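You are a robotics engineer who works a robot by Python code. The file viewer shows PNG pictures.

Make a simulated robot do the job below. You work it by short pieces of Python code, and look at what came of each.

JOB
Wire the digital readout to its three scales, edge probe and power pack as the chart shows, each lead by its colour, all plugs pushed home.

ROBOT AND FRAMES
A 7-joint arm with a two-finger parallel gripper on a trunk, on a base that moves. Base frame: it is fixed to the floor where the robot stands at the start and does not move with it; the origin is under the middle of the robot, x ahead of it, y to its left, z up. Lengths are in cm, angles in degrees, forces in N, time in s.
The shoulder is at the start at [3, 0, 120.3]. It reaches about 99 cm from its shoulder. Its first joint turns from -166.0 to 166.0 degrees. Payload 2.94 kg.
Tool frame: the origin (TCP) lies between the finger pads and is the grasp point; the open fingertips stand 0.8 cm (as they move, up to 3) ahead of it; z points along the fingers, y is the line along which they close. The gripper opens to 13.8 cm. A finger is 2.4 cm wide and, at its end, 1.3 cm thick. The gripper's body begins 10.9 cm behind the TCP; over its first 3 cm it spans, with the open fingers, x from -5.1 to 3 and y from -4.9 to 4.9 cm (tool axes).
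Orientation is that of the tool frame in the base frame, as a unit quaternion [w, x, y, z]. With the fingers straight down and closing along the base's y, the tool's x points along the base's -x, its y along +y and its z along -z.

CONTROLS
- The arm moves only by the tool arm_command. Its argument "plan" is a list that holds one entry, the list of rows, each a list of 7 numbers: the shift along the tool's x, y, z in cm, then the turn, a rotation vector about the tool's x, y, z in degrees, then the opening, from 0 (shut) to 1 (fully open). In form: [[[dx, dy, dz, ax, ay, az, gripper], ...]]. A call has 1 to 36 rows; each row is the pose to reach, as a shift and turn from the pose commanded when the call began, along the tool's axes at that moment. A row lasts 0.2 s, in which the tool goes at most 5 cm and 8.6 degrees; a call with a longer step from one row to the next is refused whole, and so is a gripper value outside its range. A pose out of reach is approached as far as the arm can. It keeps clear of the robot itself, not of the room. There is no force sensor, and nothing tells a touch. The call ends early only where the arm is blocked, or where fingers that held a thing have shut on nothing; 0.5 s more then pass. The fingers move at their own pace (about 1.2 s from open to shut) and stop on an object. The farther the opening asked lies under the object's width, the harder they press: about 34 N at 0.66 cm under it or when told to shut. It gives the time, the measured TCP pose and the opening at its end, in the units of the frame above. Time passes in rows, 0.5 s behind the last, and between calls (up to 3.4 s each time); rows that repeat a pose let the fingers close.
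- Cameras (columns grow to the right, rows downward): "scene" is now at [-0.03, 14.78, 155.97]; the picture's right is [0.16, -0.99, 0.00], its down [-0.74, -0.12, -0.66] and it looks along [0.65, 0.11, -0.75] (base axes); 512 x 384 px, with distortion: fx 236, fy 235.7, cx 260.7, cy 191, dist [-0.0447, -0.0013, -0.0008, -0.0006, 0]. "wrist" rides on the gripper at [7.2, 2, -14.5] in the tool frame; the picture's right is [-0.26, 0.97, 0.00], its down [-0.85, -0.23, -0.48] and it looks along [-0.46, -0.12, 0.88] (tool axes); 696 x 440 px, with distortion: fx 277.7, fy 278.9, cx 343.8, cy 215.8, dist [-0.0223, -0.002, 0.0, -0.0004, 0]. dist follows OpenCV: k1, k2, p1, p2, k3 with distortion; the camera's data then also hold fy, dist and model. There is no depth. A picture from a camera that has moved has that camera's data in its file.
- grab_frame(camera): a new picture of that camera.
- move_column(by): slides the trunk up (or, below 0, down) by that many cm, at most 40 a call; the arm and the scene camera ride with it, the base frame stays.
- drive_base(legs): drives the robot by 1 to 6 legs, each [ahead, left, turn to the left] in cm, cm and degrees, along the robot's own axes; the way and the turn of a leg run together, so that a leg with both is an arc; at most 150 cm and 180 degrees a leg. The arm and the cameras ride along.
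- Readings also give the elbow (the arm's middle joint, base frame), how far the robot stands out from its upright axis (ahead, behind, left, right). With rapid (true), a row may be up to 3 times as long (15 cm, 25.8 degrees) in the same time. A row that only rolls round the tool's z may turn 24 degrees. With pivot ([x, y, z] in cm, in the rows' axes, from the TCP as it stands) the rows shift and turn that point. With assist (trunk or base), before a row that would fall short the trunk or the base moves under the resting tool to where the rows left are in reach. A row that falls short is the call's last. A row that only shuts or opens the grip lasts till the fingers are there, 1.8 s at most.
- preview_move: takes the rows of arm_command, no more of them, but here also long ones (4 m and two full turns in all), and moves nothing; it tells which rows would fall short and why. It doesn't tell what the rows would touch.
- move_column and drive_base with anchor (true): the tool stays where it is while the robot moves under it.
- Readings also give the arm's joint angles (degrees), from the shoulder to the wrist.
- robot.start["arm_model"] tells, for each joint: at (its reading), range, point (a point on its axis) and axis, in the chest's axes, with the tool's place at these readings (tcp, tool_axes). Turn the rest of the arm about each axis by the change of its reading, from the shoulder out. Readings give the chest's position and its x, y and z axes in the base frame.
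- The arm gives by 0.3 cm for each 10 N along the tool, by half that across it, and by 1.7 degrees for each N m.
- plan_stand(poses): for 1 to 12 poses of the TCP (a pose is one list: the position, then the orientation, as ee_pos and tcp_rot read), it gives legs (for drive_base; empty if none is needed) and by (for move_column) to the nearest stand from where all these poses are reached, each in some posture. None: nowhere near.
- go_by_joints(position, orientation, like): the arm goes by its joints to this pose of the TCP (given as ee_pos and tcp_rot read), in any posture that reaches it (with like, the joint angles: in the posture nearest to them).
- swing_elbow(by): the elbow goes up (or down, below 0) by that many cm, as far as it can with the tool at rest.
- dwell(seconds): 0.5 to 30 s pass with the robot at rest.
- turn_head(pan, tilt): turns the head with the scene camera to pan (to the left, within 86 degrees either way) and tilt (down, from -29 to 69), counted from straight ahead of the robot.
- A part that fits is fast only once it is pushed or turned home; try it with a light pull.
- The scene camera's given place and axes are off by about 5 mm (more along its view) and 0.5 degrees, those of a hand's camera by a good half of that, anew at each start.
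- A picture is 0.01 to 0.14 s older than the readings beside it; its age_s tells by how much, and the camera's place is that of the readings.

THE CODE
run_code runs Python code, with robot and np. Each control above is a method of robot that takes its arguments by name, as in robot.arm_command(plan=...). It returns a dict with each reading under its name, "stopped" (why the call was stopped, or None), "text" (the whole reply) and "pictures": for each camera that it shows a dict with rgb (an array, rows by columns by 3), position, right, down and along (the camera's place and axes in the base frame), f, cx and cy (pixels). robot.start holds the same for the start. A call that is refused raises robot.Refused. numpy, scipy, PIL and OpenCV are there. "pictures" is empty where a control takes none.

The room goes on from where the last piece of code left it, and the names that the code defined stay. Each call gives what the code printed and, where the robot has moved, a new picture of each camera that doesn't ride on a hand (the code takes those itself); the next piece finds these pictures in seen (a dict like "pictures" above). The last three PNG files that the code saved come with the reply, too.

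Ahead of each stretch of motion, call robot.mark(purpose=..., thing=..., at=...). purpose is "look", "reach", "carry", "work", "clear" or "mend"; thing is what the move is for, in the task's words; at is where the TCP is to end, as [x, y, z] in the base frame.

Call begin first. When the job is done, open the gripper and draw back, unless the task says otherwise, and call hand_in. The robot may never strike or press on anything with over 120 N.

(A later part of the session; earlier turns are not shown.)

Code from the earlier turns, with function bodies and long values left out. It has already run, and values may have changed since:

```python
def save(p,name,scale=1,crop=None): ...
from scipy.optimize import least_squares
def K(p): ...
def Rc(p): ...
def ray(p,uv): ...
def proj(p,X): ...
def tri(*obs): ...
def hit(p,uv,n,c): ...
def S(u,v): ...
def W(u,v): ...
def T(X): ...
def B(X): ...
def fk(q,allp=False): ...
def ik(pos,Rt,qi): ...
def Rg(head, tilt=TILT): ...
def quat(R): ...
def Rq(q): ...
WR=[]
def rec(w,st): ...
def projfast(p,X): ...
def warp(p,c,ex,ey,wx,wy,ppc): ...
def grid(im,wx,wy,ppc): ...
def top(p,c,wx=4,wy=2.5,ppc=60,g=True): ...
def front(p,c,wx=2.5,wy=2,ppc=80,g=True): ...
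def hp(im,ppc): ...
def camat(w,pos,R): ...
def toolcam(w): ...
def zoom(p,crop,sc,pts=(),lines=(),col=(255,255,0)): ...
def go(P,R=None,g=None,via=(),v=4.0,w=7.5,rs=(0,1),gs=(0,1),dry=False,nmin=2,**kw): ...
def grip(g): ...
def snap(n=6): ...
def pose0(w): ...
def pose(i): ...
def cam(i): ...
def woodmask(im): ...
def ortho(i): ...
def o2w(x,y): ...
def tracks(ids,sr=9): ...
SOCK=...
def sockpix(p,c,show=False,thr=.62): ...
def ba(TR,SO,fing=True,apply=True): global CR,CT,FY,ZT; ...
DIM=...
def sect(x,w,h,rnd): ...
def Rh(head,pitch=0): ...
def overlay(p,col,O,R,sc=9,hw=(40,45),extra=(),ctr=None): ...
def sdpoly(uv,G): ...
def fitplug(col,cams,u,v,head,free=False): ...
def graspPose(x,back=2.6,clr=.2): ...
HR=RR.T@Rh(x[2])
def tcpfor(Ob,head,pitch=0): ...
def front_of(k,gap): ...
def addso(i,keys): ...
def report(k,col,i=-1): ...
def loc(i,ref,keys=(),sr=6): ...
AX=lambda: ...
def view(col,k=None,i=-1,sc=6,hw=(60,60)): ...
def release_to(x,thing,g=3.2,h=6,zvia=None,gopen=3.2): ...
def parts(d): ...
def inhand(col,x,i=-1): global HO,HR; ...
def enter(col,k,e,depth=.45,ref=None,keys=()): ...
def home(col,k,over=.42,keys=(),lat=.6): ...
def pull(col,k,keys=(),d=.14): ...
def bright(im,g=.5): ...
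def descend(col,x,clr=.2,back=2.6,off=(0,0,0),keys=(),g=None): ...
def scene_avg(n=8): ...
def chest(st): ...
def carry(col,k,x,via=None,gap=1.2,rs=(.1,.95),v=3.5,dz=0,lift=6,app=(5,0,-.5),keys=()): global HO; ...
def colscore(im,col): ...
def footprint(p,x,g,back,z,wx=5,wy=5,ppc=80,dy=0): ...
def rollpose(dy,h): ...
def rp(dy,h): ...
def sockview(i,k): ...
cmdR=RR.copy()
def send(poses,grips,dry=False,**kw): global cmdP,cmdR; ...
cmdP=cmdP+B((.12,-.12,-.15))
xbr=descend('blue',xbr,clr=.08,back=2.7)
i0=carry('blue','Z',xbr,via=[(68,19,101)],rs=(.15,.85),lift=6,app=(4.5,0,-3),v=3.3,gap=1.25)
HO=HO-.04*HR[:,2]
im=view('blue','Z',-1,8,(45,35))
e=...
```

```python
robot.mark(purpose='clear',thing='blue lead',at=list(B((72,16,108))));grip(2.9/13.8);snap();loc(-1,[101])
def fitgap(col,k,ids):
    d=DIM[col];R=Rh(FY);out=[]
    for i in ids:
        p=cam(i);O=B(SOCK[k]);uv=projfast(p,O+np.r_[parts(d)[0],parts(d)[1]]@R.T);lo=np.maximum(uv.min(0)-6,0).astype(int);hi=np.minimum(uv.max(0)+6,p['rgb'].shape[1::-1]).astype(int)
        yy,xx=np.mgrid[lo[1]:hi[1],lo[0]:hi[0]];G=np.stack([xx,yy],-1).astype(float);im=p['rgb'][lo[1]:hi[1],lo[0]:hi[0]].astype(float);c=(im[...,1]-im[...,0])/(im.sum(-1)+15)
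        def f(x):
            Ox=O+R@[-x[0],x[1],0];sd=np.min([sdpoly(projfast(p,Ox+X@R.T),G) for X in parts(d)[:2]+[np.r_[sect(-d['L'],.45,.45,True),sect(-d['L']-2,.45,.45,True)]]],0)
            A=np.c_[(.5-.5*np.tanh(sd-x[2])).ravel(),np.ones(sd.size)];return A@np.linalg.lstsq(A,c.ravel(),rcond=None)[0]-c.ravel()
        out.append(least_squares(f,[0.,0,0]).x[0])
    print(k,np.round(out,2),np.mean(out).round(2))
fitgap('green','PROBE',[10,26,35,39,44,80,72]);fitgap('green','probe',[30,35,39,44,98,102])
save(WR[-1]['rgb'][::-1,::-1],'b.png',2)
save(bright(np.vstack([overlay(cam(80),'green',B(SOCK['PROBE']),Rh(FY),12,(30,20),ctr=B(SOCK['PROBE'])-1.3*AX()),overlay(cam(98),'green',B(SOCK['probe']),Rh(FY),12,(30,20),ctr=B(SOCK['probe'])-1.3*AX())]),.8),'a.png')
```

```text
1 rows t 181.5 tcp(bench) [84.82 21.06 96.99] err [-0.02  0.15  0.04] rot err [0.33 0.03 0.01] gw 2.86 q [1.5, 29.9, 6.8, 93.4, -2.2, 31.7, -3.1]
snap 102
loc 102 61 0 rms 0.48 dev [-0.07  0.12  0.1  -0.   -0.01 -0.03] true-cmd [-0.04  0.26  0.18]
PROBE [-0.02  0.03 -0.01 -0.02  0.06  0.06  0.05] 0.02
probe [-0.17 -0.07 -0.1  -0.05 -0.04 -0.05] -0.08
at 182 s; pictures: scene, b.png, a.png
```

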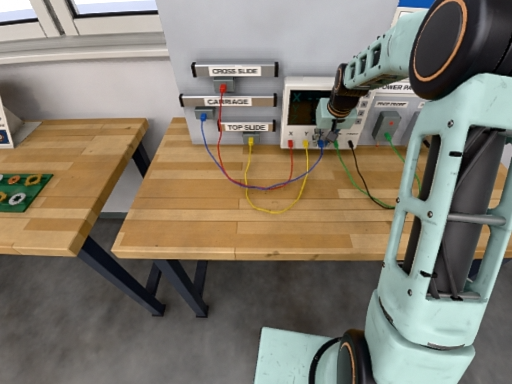

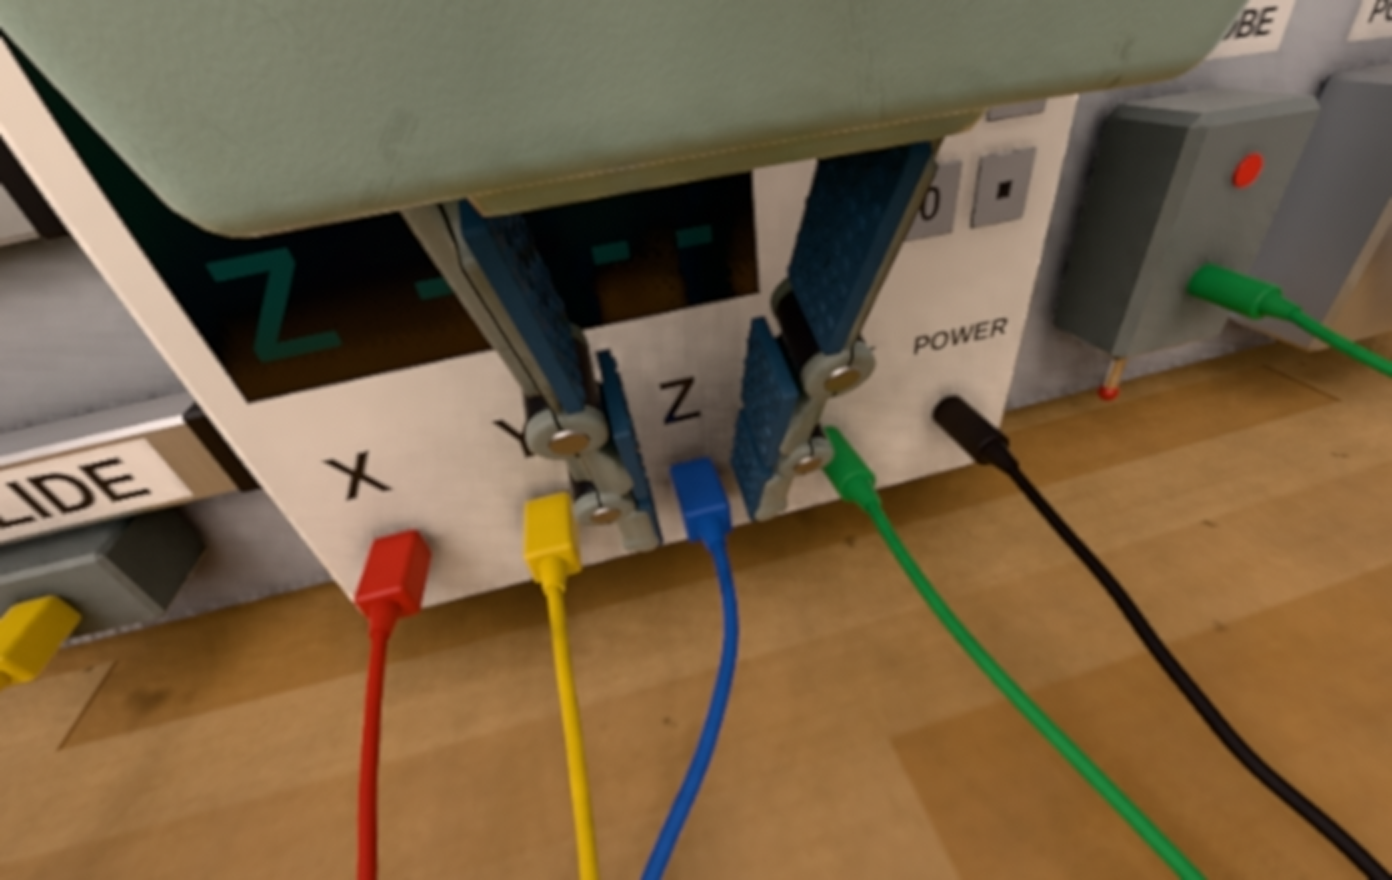

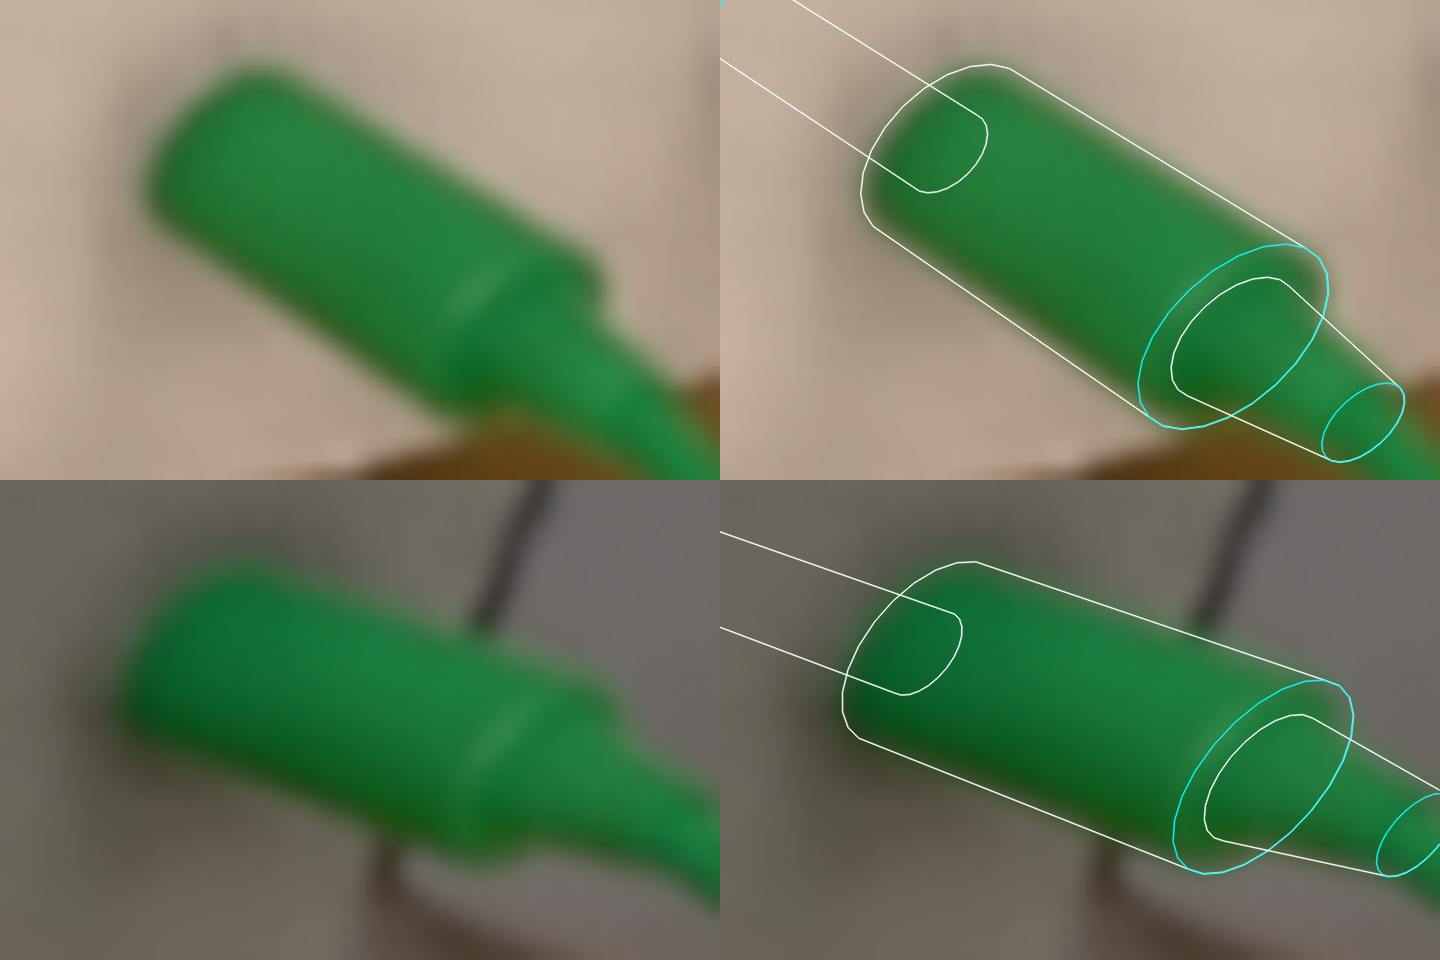

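```python
a=np.array([-np.cos(np.radians(25)),0,np.sin(np.radians(25))]);HR=np.c_[a,[0,1,0],np.cross(a,[0,1,0])];HO=np.array([-1.5,0,3.5])
P,R=tcpfor(SOCK['PROBE'],FY);P=P-B((-.02,.17,.1));robot.mark(purpose='work',thing='press green plug home in PROBE',at=list(P))
go(P,R,via=[cmdP-3.6*cmdR[:,2],P-3.6*R[:,2]],v=1.6);snap();loc(-1,[9,101]);e=report('PROBE','green')
im=view('green','PROBE',-1,8,(45,35));save(bright(im,.7),'a.png')
```

```text
9 rows t 183.7 tcp(bench) [85.15 15.8  96.58] err [0.16 0.16 0.01] rot err [-0.14 -0.13  0.02] gw 2.86 q [7.9, 31.7, 8.1, 91.1, 0.0, 32.6, -10.5]
snap 103
loc 103 47 0 rms 0.41 dev [-0.02  0.01  0.05  0.02 -0.   -0.01] true-cmd [0.1  0.12 0.1 ]
tip-socket [ 3.03 -0.06  0.01] body gap -0.13 yaw,pitchdown,roll [-0.09 -0.06 -0.18]
at 184 s; pictures: scene, a.png
```

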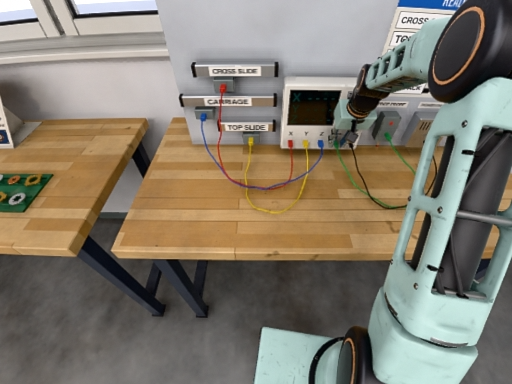

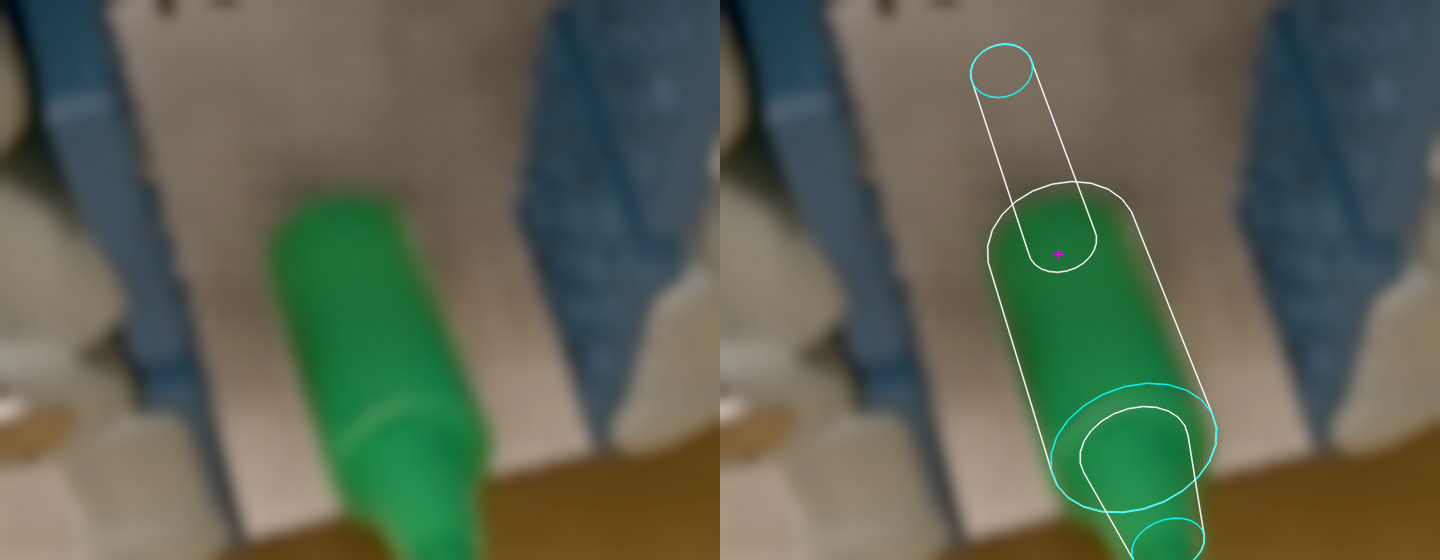

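```python
grip(0.);snap();loc(-1,[103]);pp,RR=pose(-1);HO=(B(SOCK['PROBE'])-pp)@RR;print(HO);ia=len(WR)-1
go(cmdP+.92*AX(),v=.35);snap();loc(-1,[ia]);report('PROBE','green')
e=pull('green','PROBE',d=.12)
save(bright(np.vstack([view('green','PROBE',ia,8,(45,35)),view('green','PROBE',-1,8,(45,35))]),.7),'a.png')
```

```text
1 rows t 184.5 tcp(bench) [85.13 15.77 96.7 ] err [0.14 0.12 0.13] rot err [-0.14 -0.13  0.02] gw 1.41 q [7.9, 31.7, 8.1, 91.1, 0.1, 32.8, -10.4]
snap 104
loc 104 76 0 rms 0.26 dev [-0.08 -0.    0.03  0.01  0.01 -0.01] true-cmd [0.09 0.13 0.12]
[-1.39  0.05  3.48]
5 rows t 185.7 tcp(bench) [85.25 15.84 96.76] err [-0.67  0.2   0.19] rot err [-0.17  0.93 -0.01] gw 1.41 q [7.2, 32.6, 7.6, 89.2, -0.4, 34.8, -9.8]
snap 105
loc 105 77 0 rms 0.33 dev [-0.04 -0.04 -0.01 -0.   -0.02 -0.05] true-cmd [-0.71  0.15  0.14]
tip-socket [ 2.98 -0.   -0.09] body gap -0.08 yaw,pitchdown,roll [-0.23  0.98 -0.2 ]
4 rows t 186.7 tcp(bench) [85.21 15.85 96.73] err [0.12 0.2  0.16] rot err [-0.23  0.12 -0.01] gw 1.41 q [7.5, 31.8, 7.8, 90.8, -0.2, 33.1, -10.0]
snap 106
loc 106 77 0 rms 0.32 dev [-0.09  0.02 -0.07 -0.04  0.01  0.07] true-cmd [0.07 0.15 0.12]
tip-socket [ 2.96 -0.   -0.03] body gap -0.06 yaw,pitchdown,roll [-0.24  0.21 -0.24]
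at 187 s; pictures: scene, a.png
```

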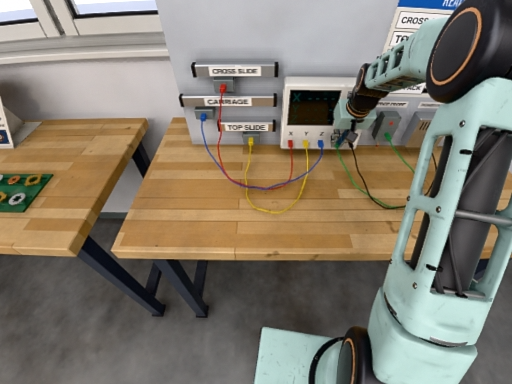

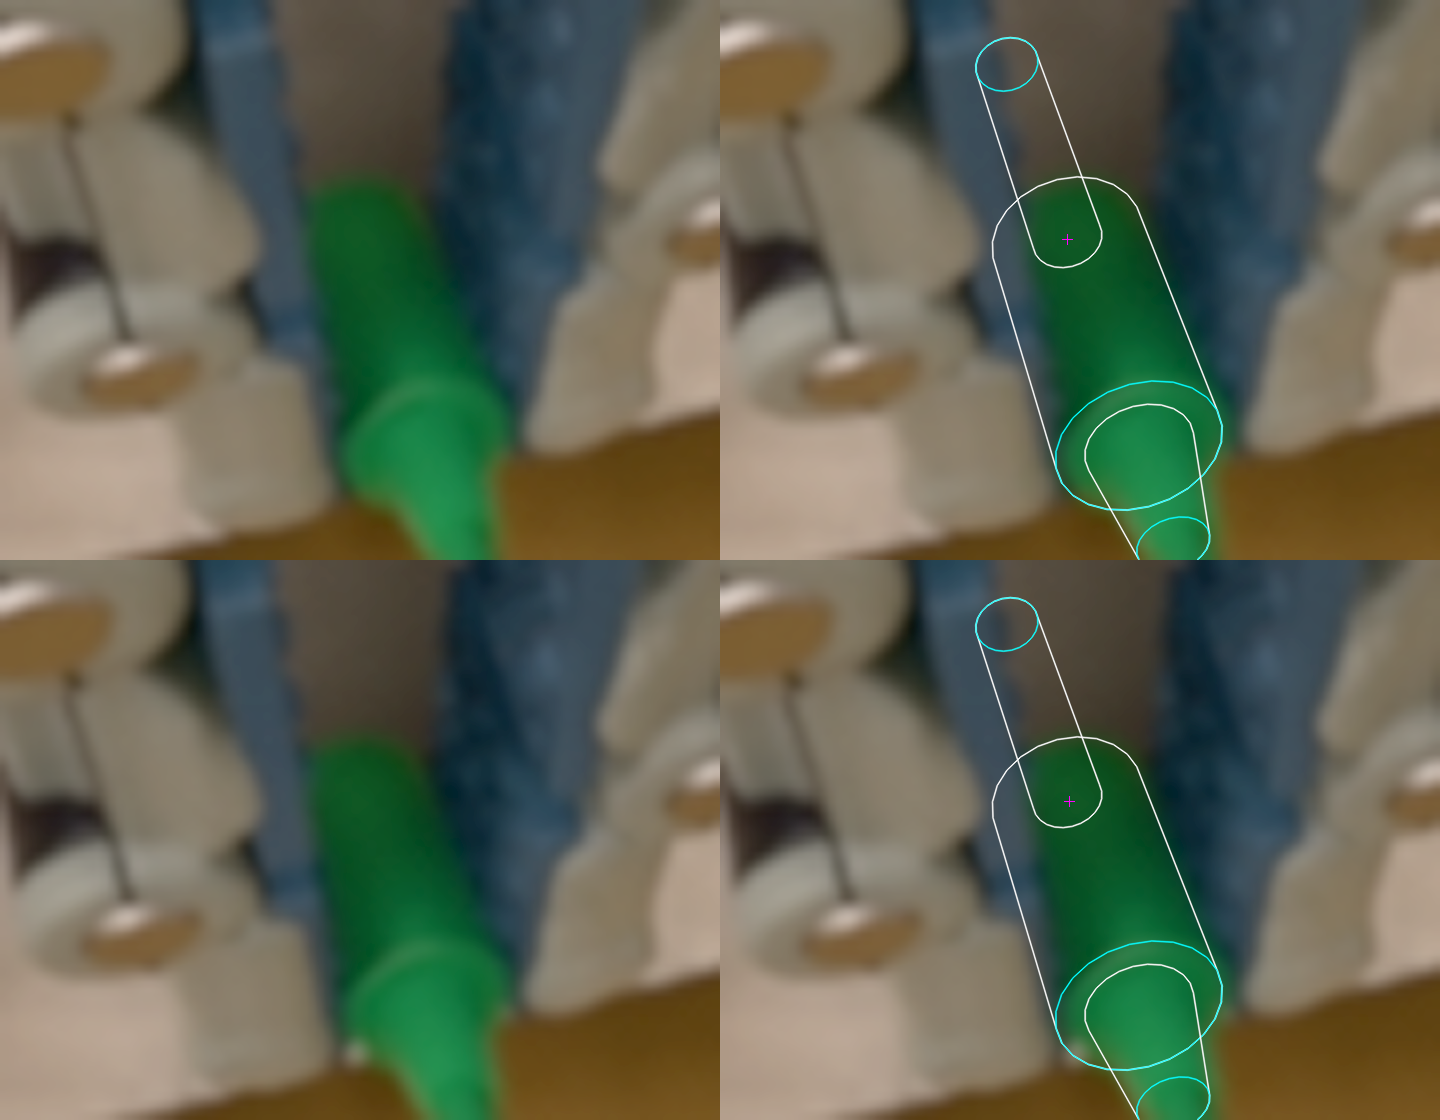

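```python
Pe=B((71,13,107));robot.mark(purpose='clear',thing='green lead',at=list(Pe));grip(2.9/13.8)
go(Pe,None,1.0,via=[cmdP-8*cmdR[:,2]],gs=(.4,1),v=3.2);w=snap();loc(-1,[2,6,26,98])
PL={'X':'red','Y':'yellow','Z':'blue','PROBE':'green','POWER':'black','probe':'green','pack':'black','top':'yellow','cross':'red','carr':'blue'}
tiles=[overlay(cam(-1 if k not in('cross','carr') else 94),c,B(SOCK[k]),Rh(FY),7,(25,18),ctr=B(SOCK[k])-1.3*AX()) for k,c in PL.items()]
save(bright(np.vstack([np.hstack(tiles[i:i+2]) for i in range(0,10,2)]),.8),'a.png')
save(w['rgb'][::-1,::-1],'b.png',2);s=scene_avg();save(s,'c.png',4,(150,0,512,260))
```

```text
1 rows t 187.3 tcp(bench) [85.19 16.   96.9 ] err [0.11 0.36 0.33] rot err [-0.31  0.11  0.33] gw 2.84 q [7.7, 31.7, 8.1, 90.7, -0.1, 33.2, -10.5]
9 rows t 189.4 tcp(bench) [ 71.08  13.24 107.13] err [0.08 0.24 0.13] rot err [-0.06  0.11  0.26] gw 13.76 q [19.0, 5.9, 10.0, 109.7, 9.8, 41.0, -24.1]
snap 107
loc 107 37 0 rms 0.35 dev [ 0.15  0.08  0.11 -0.   -0.02  0.01] true-cmd [0.17 0.23 0.26]
at 189 s; pictures: scene, a.png, b.png, c.png
```

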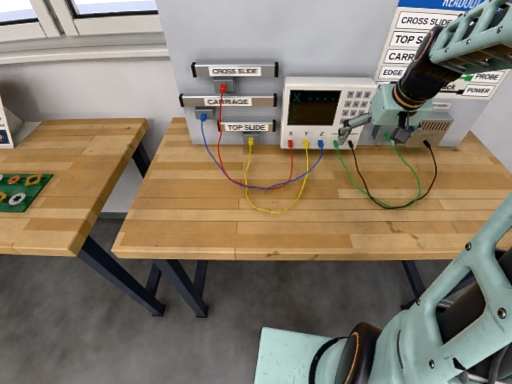

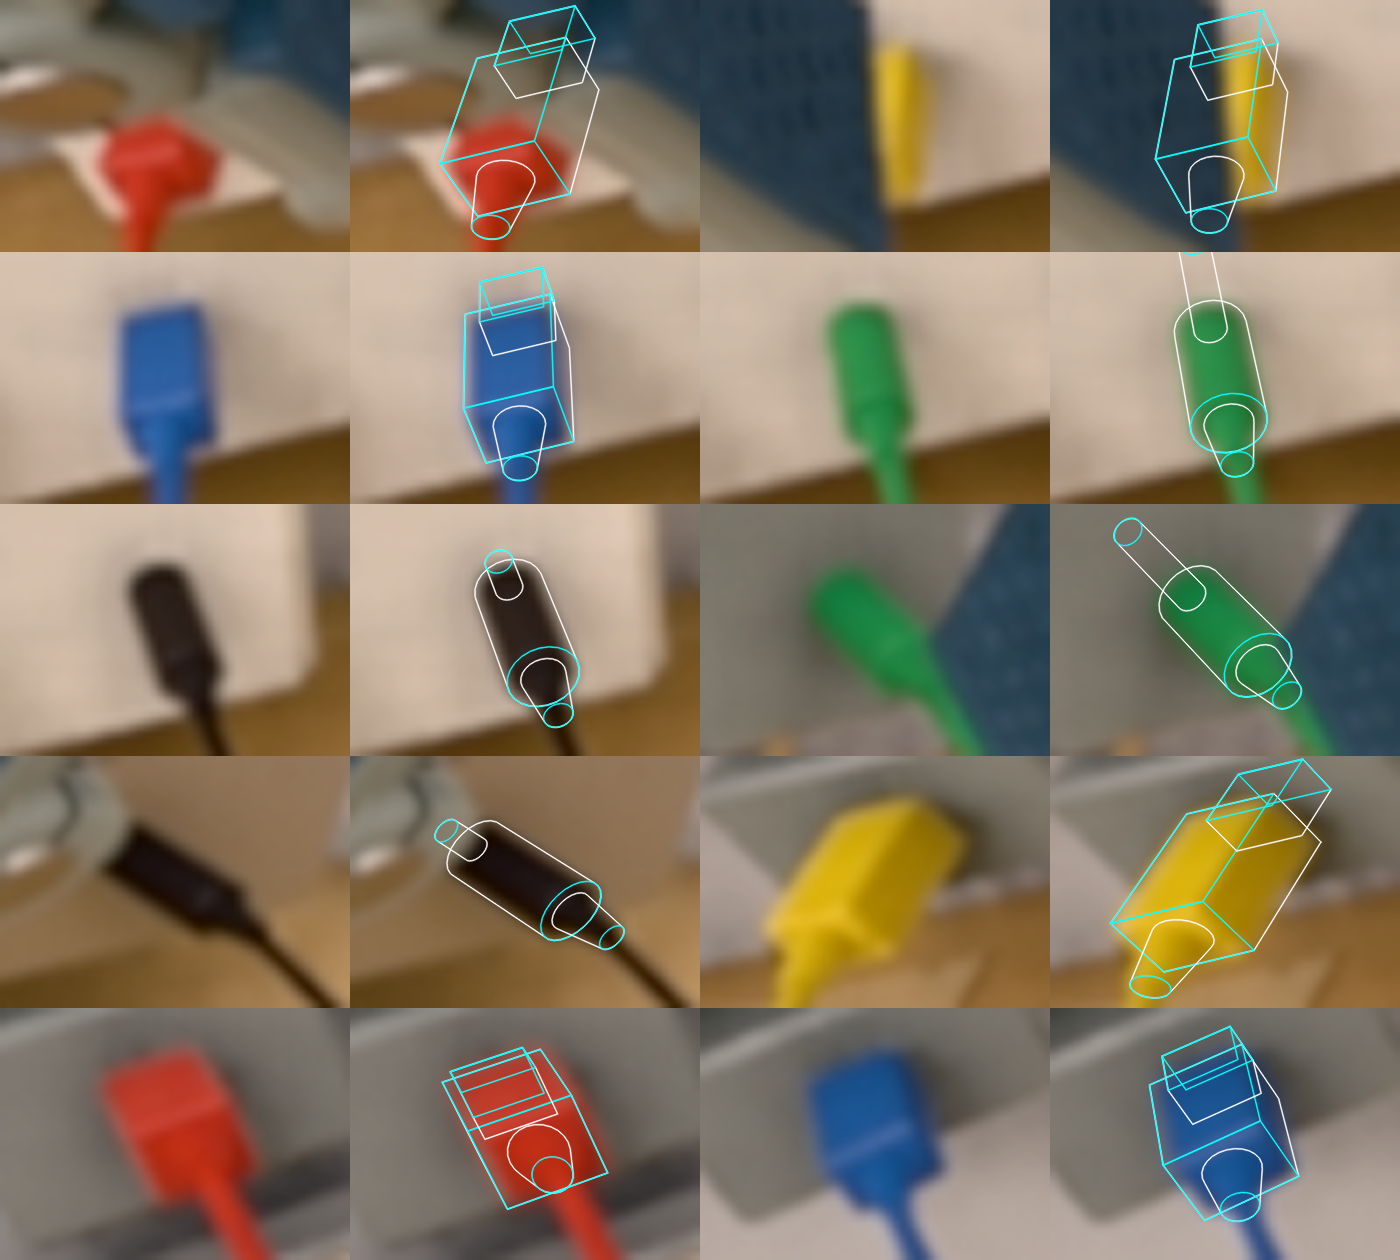

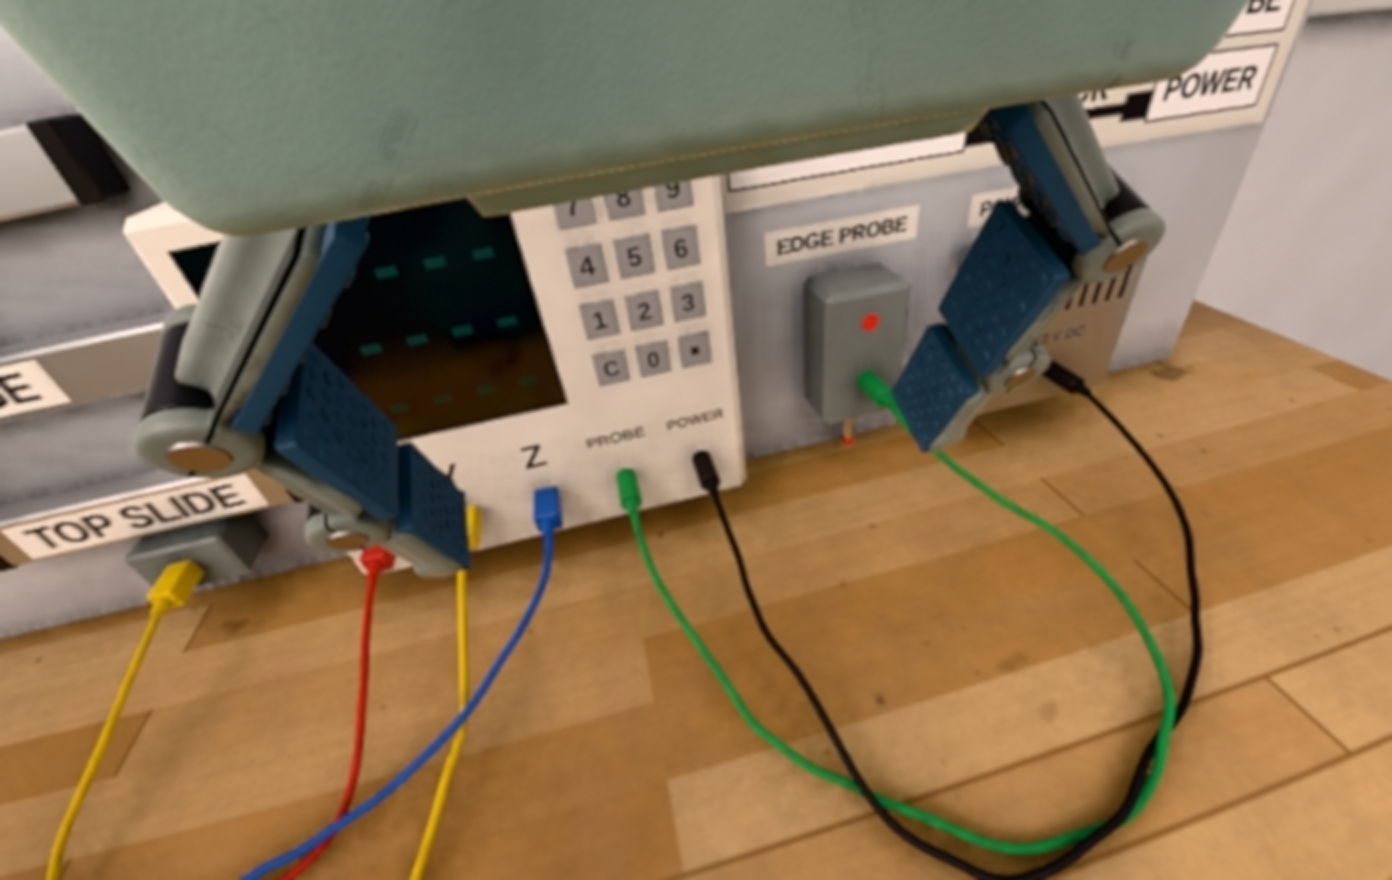

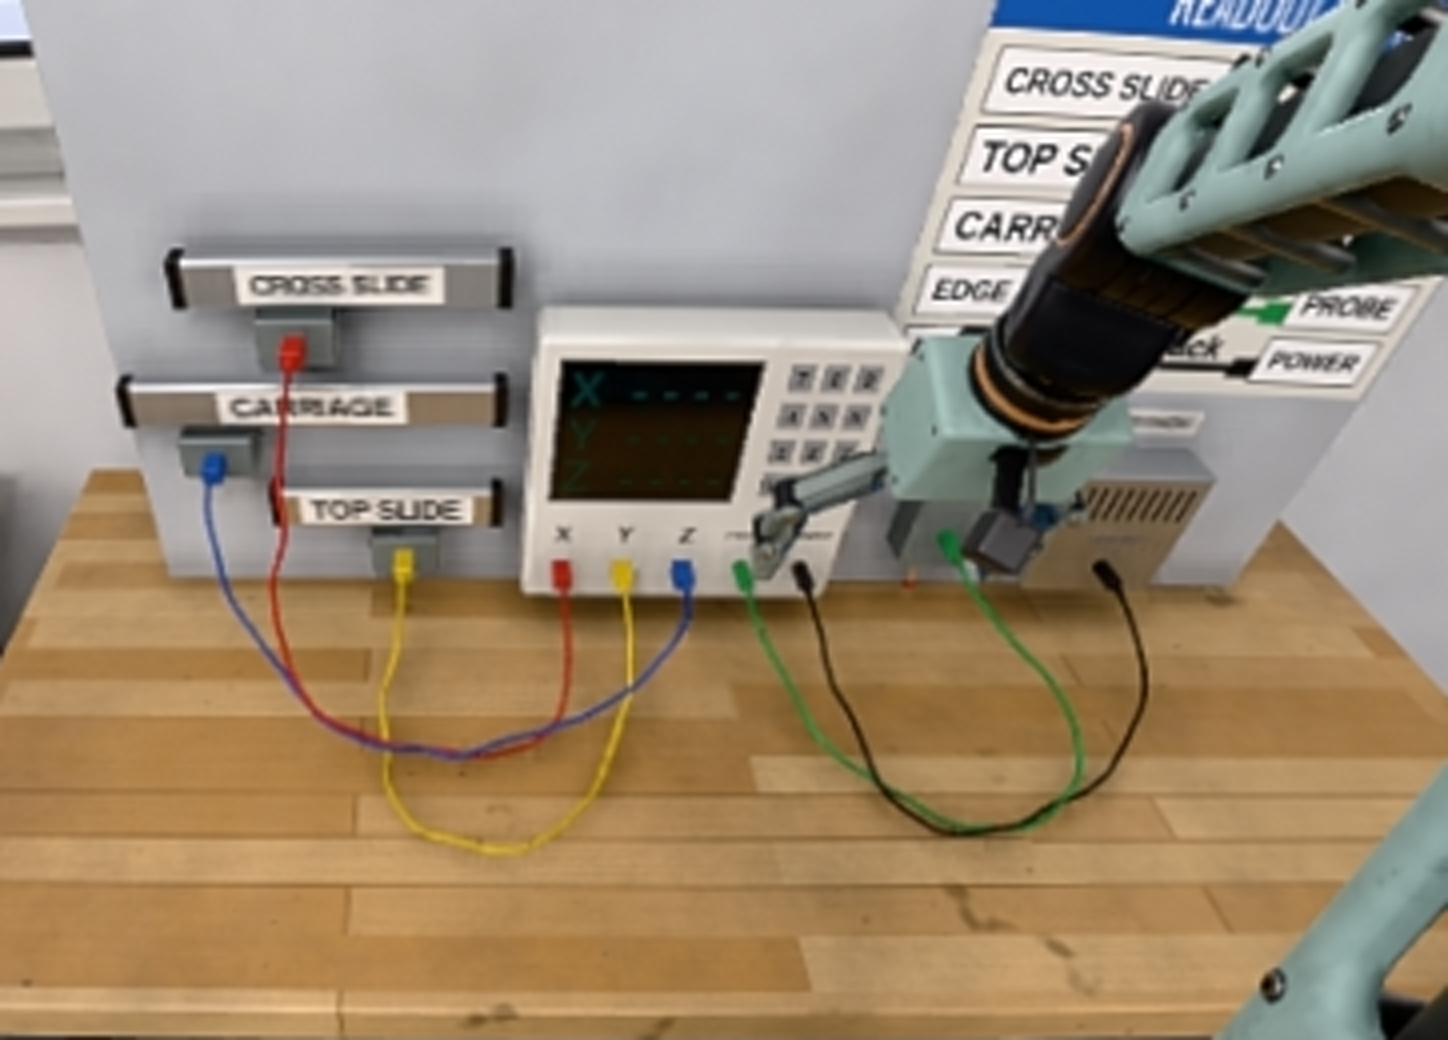

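Request:
hand_in()

```text
Handed in.
```

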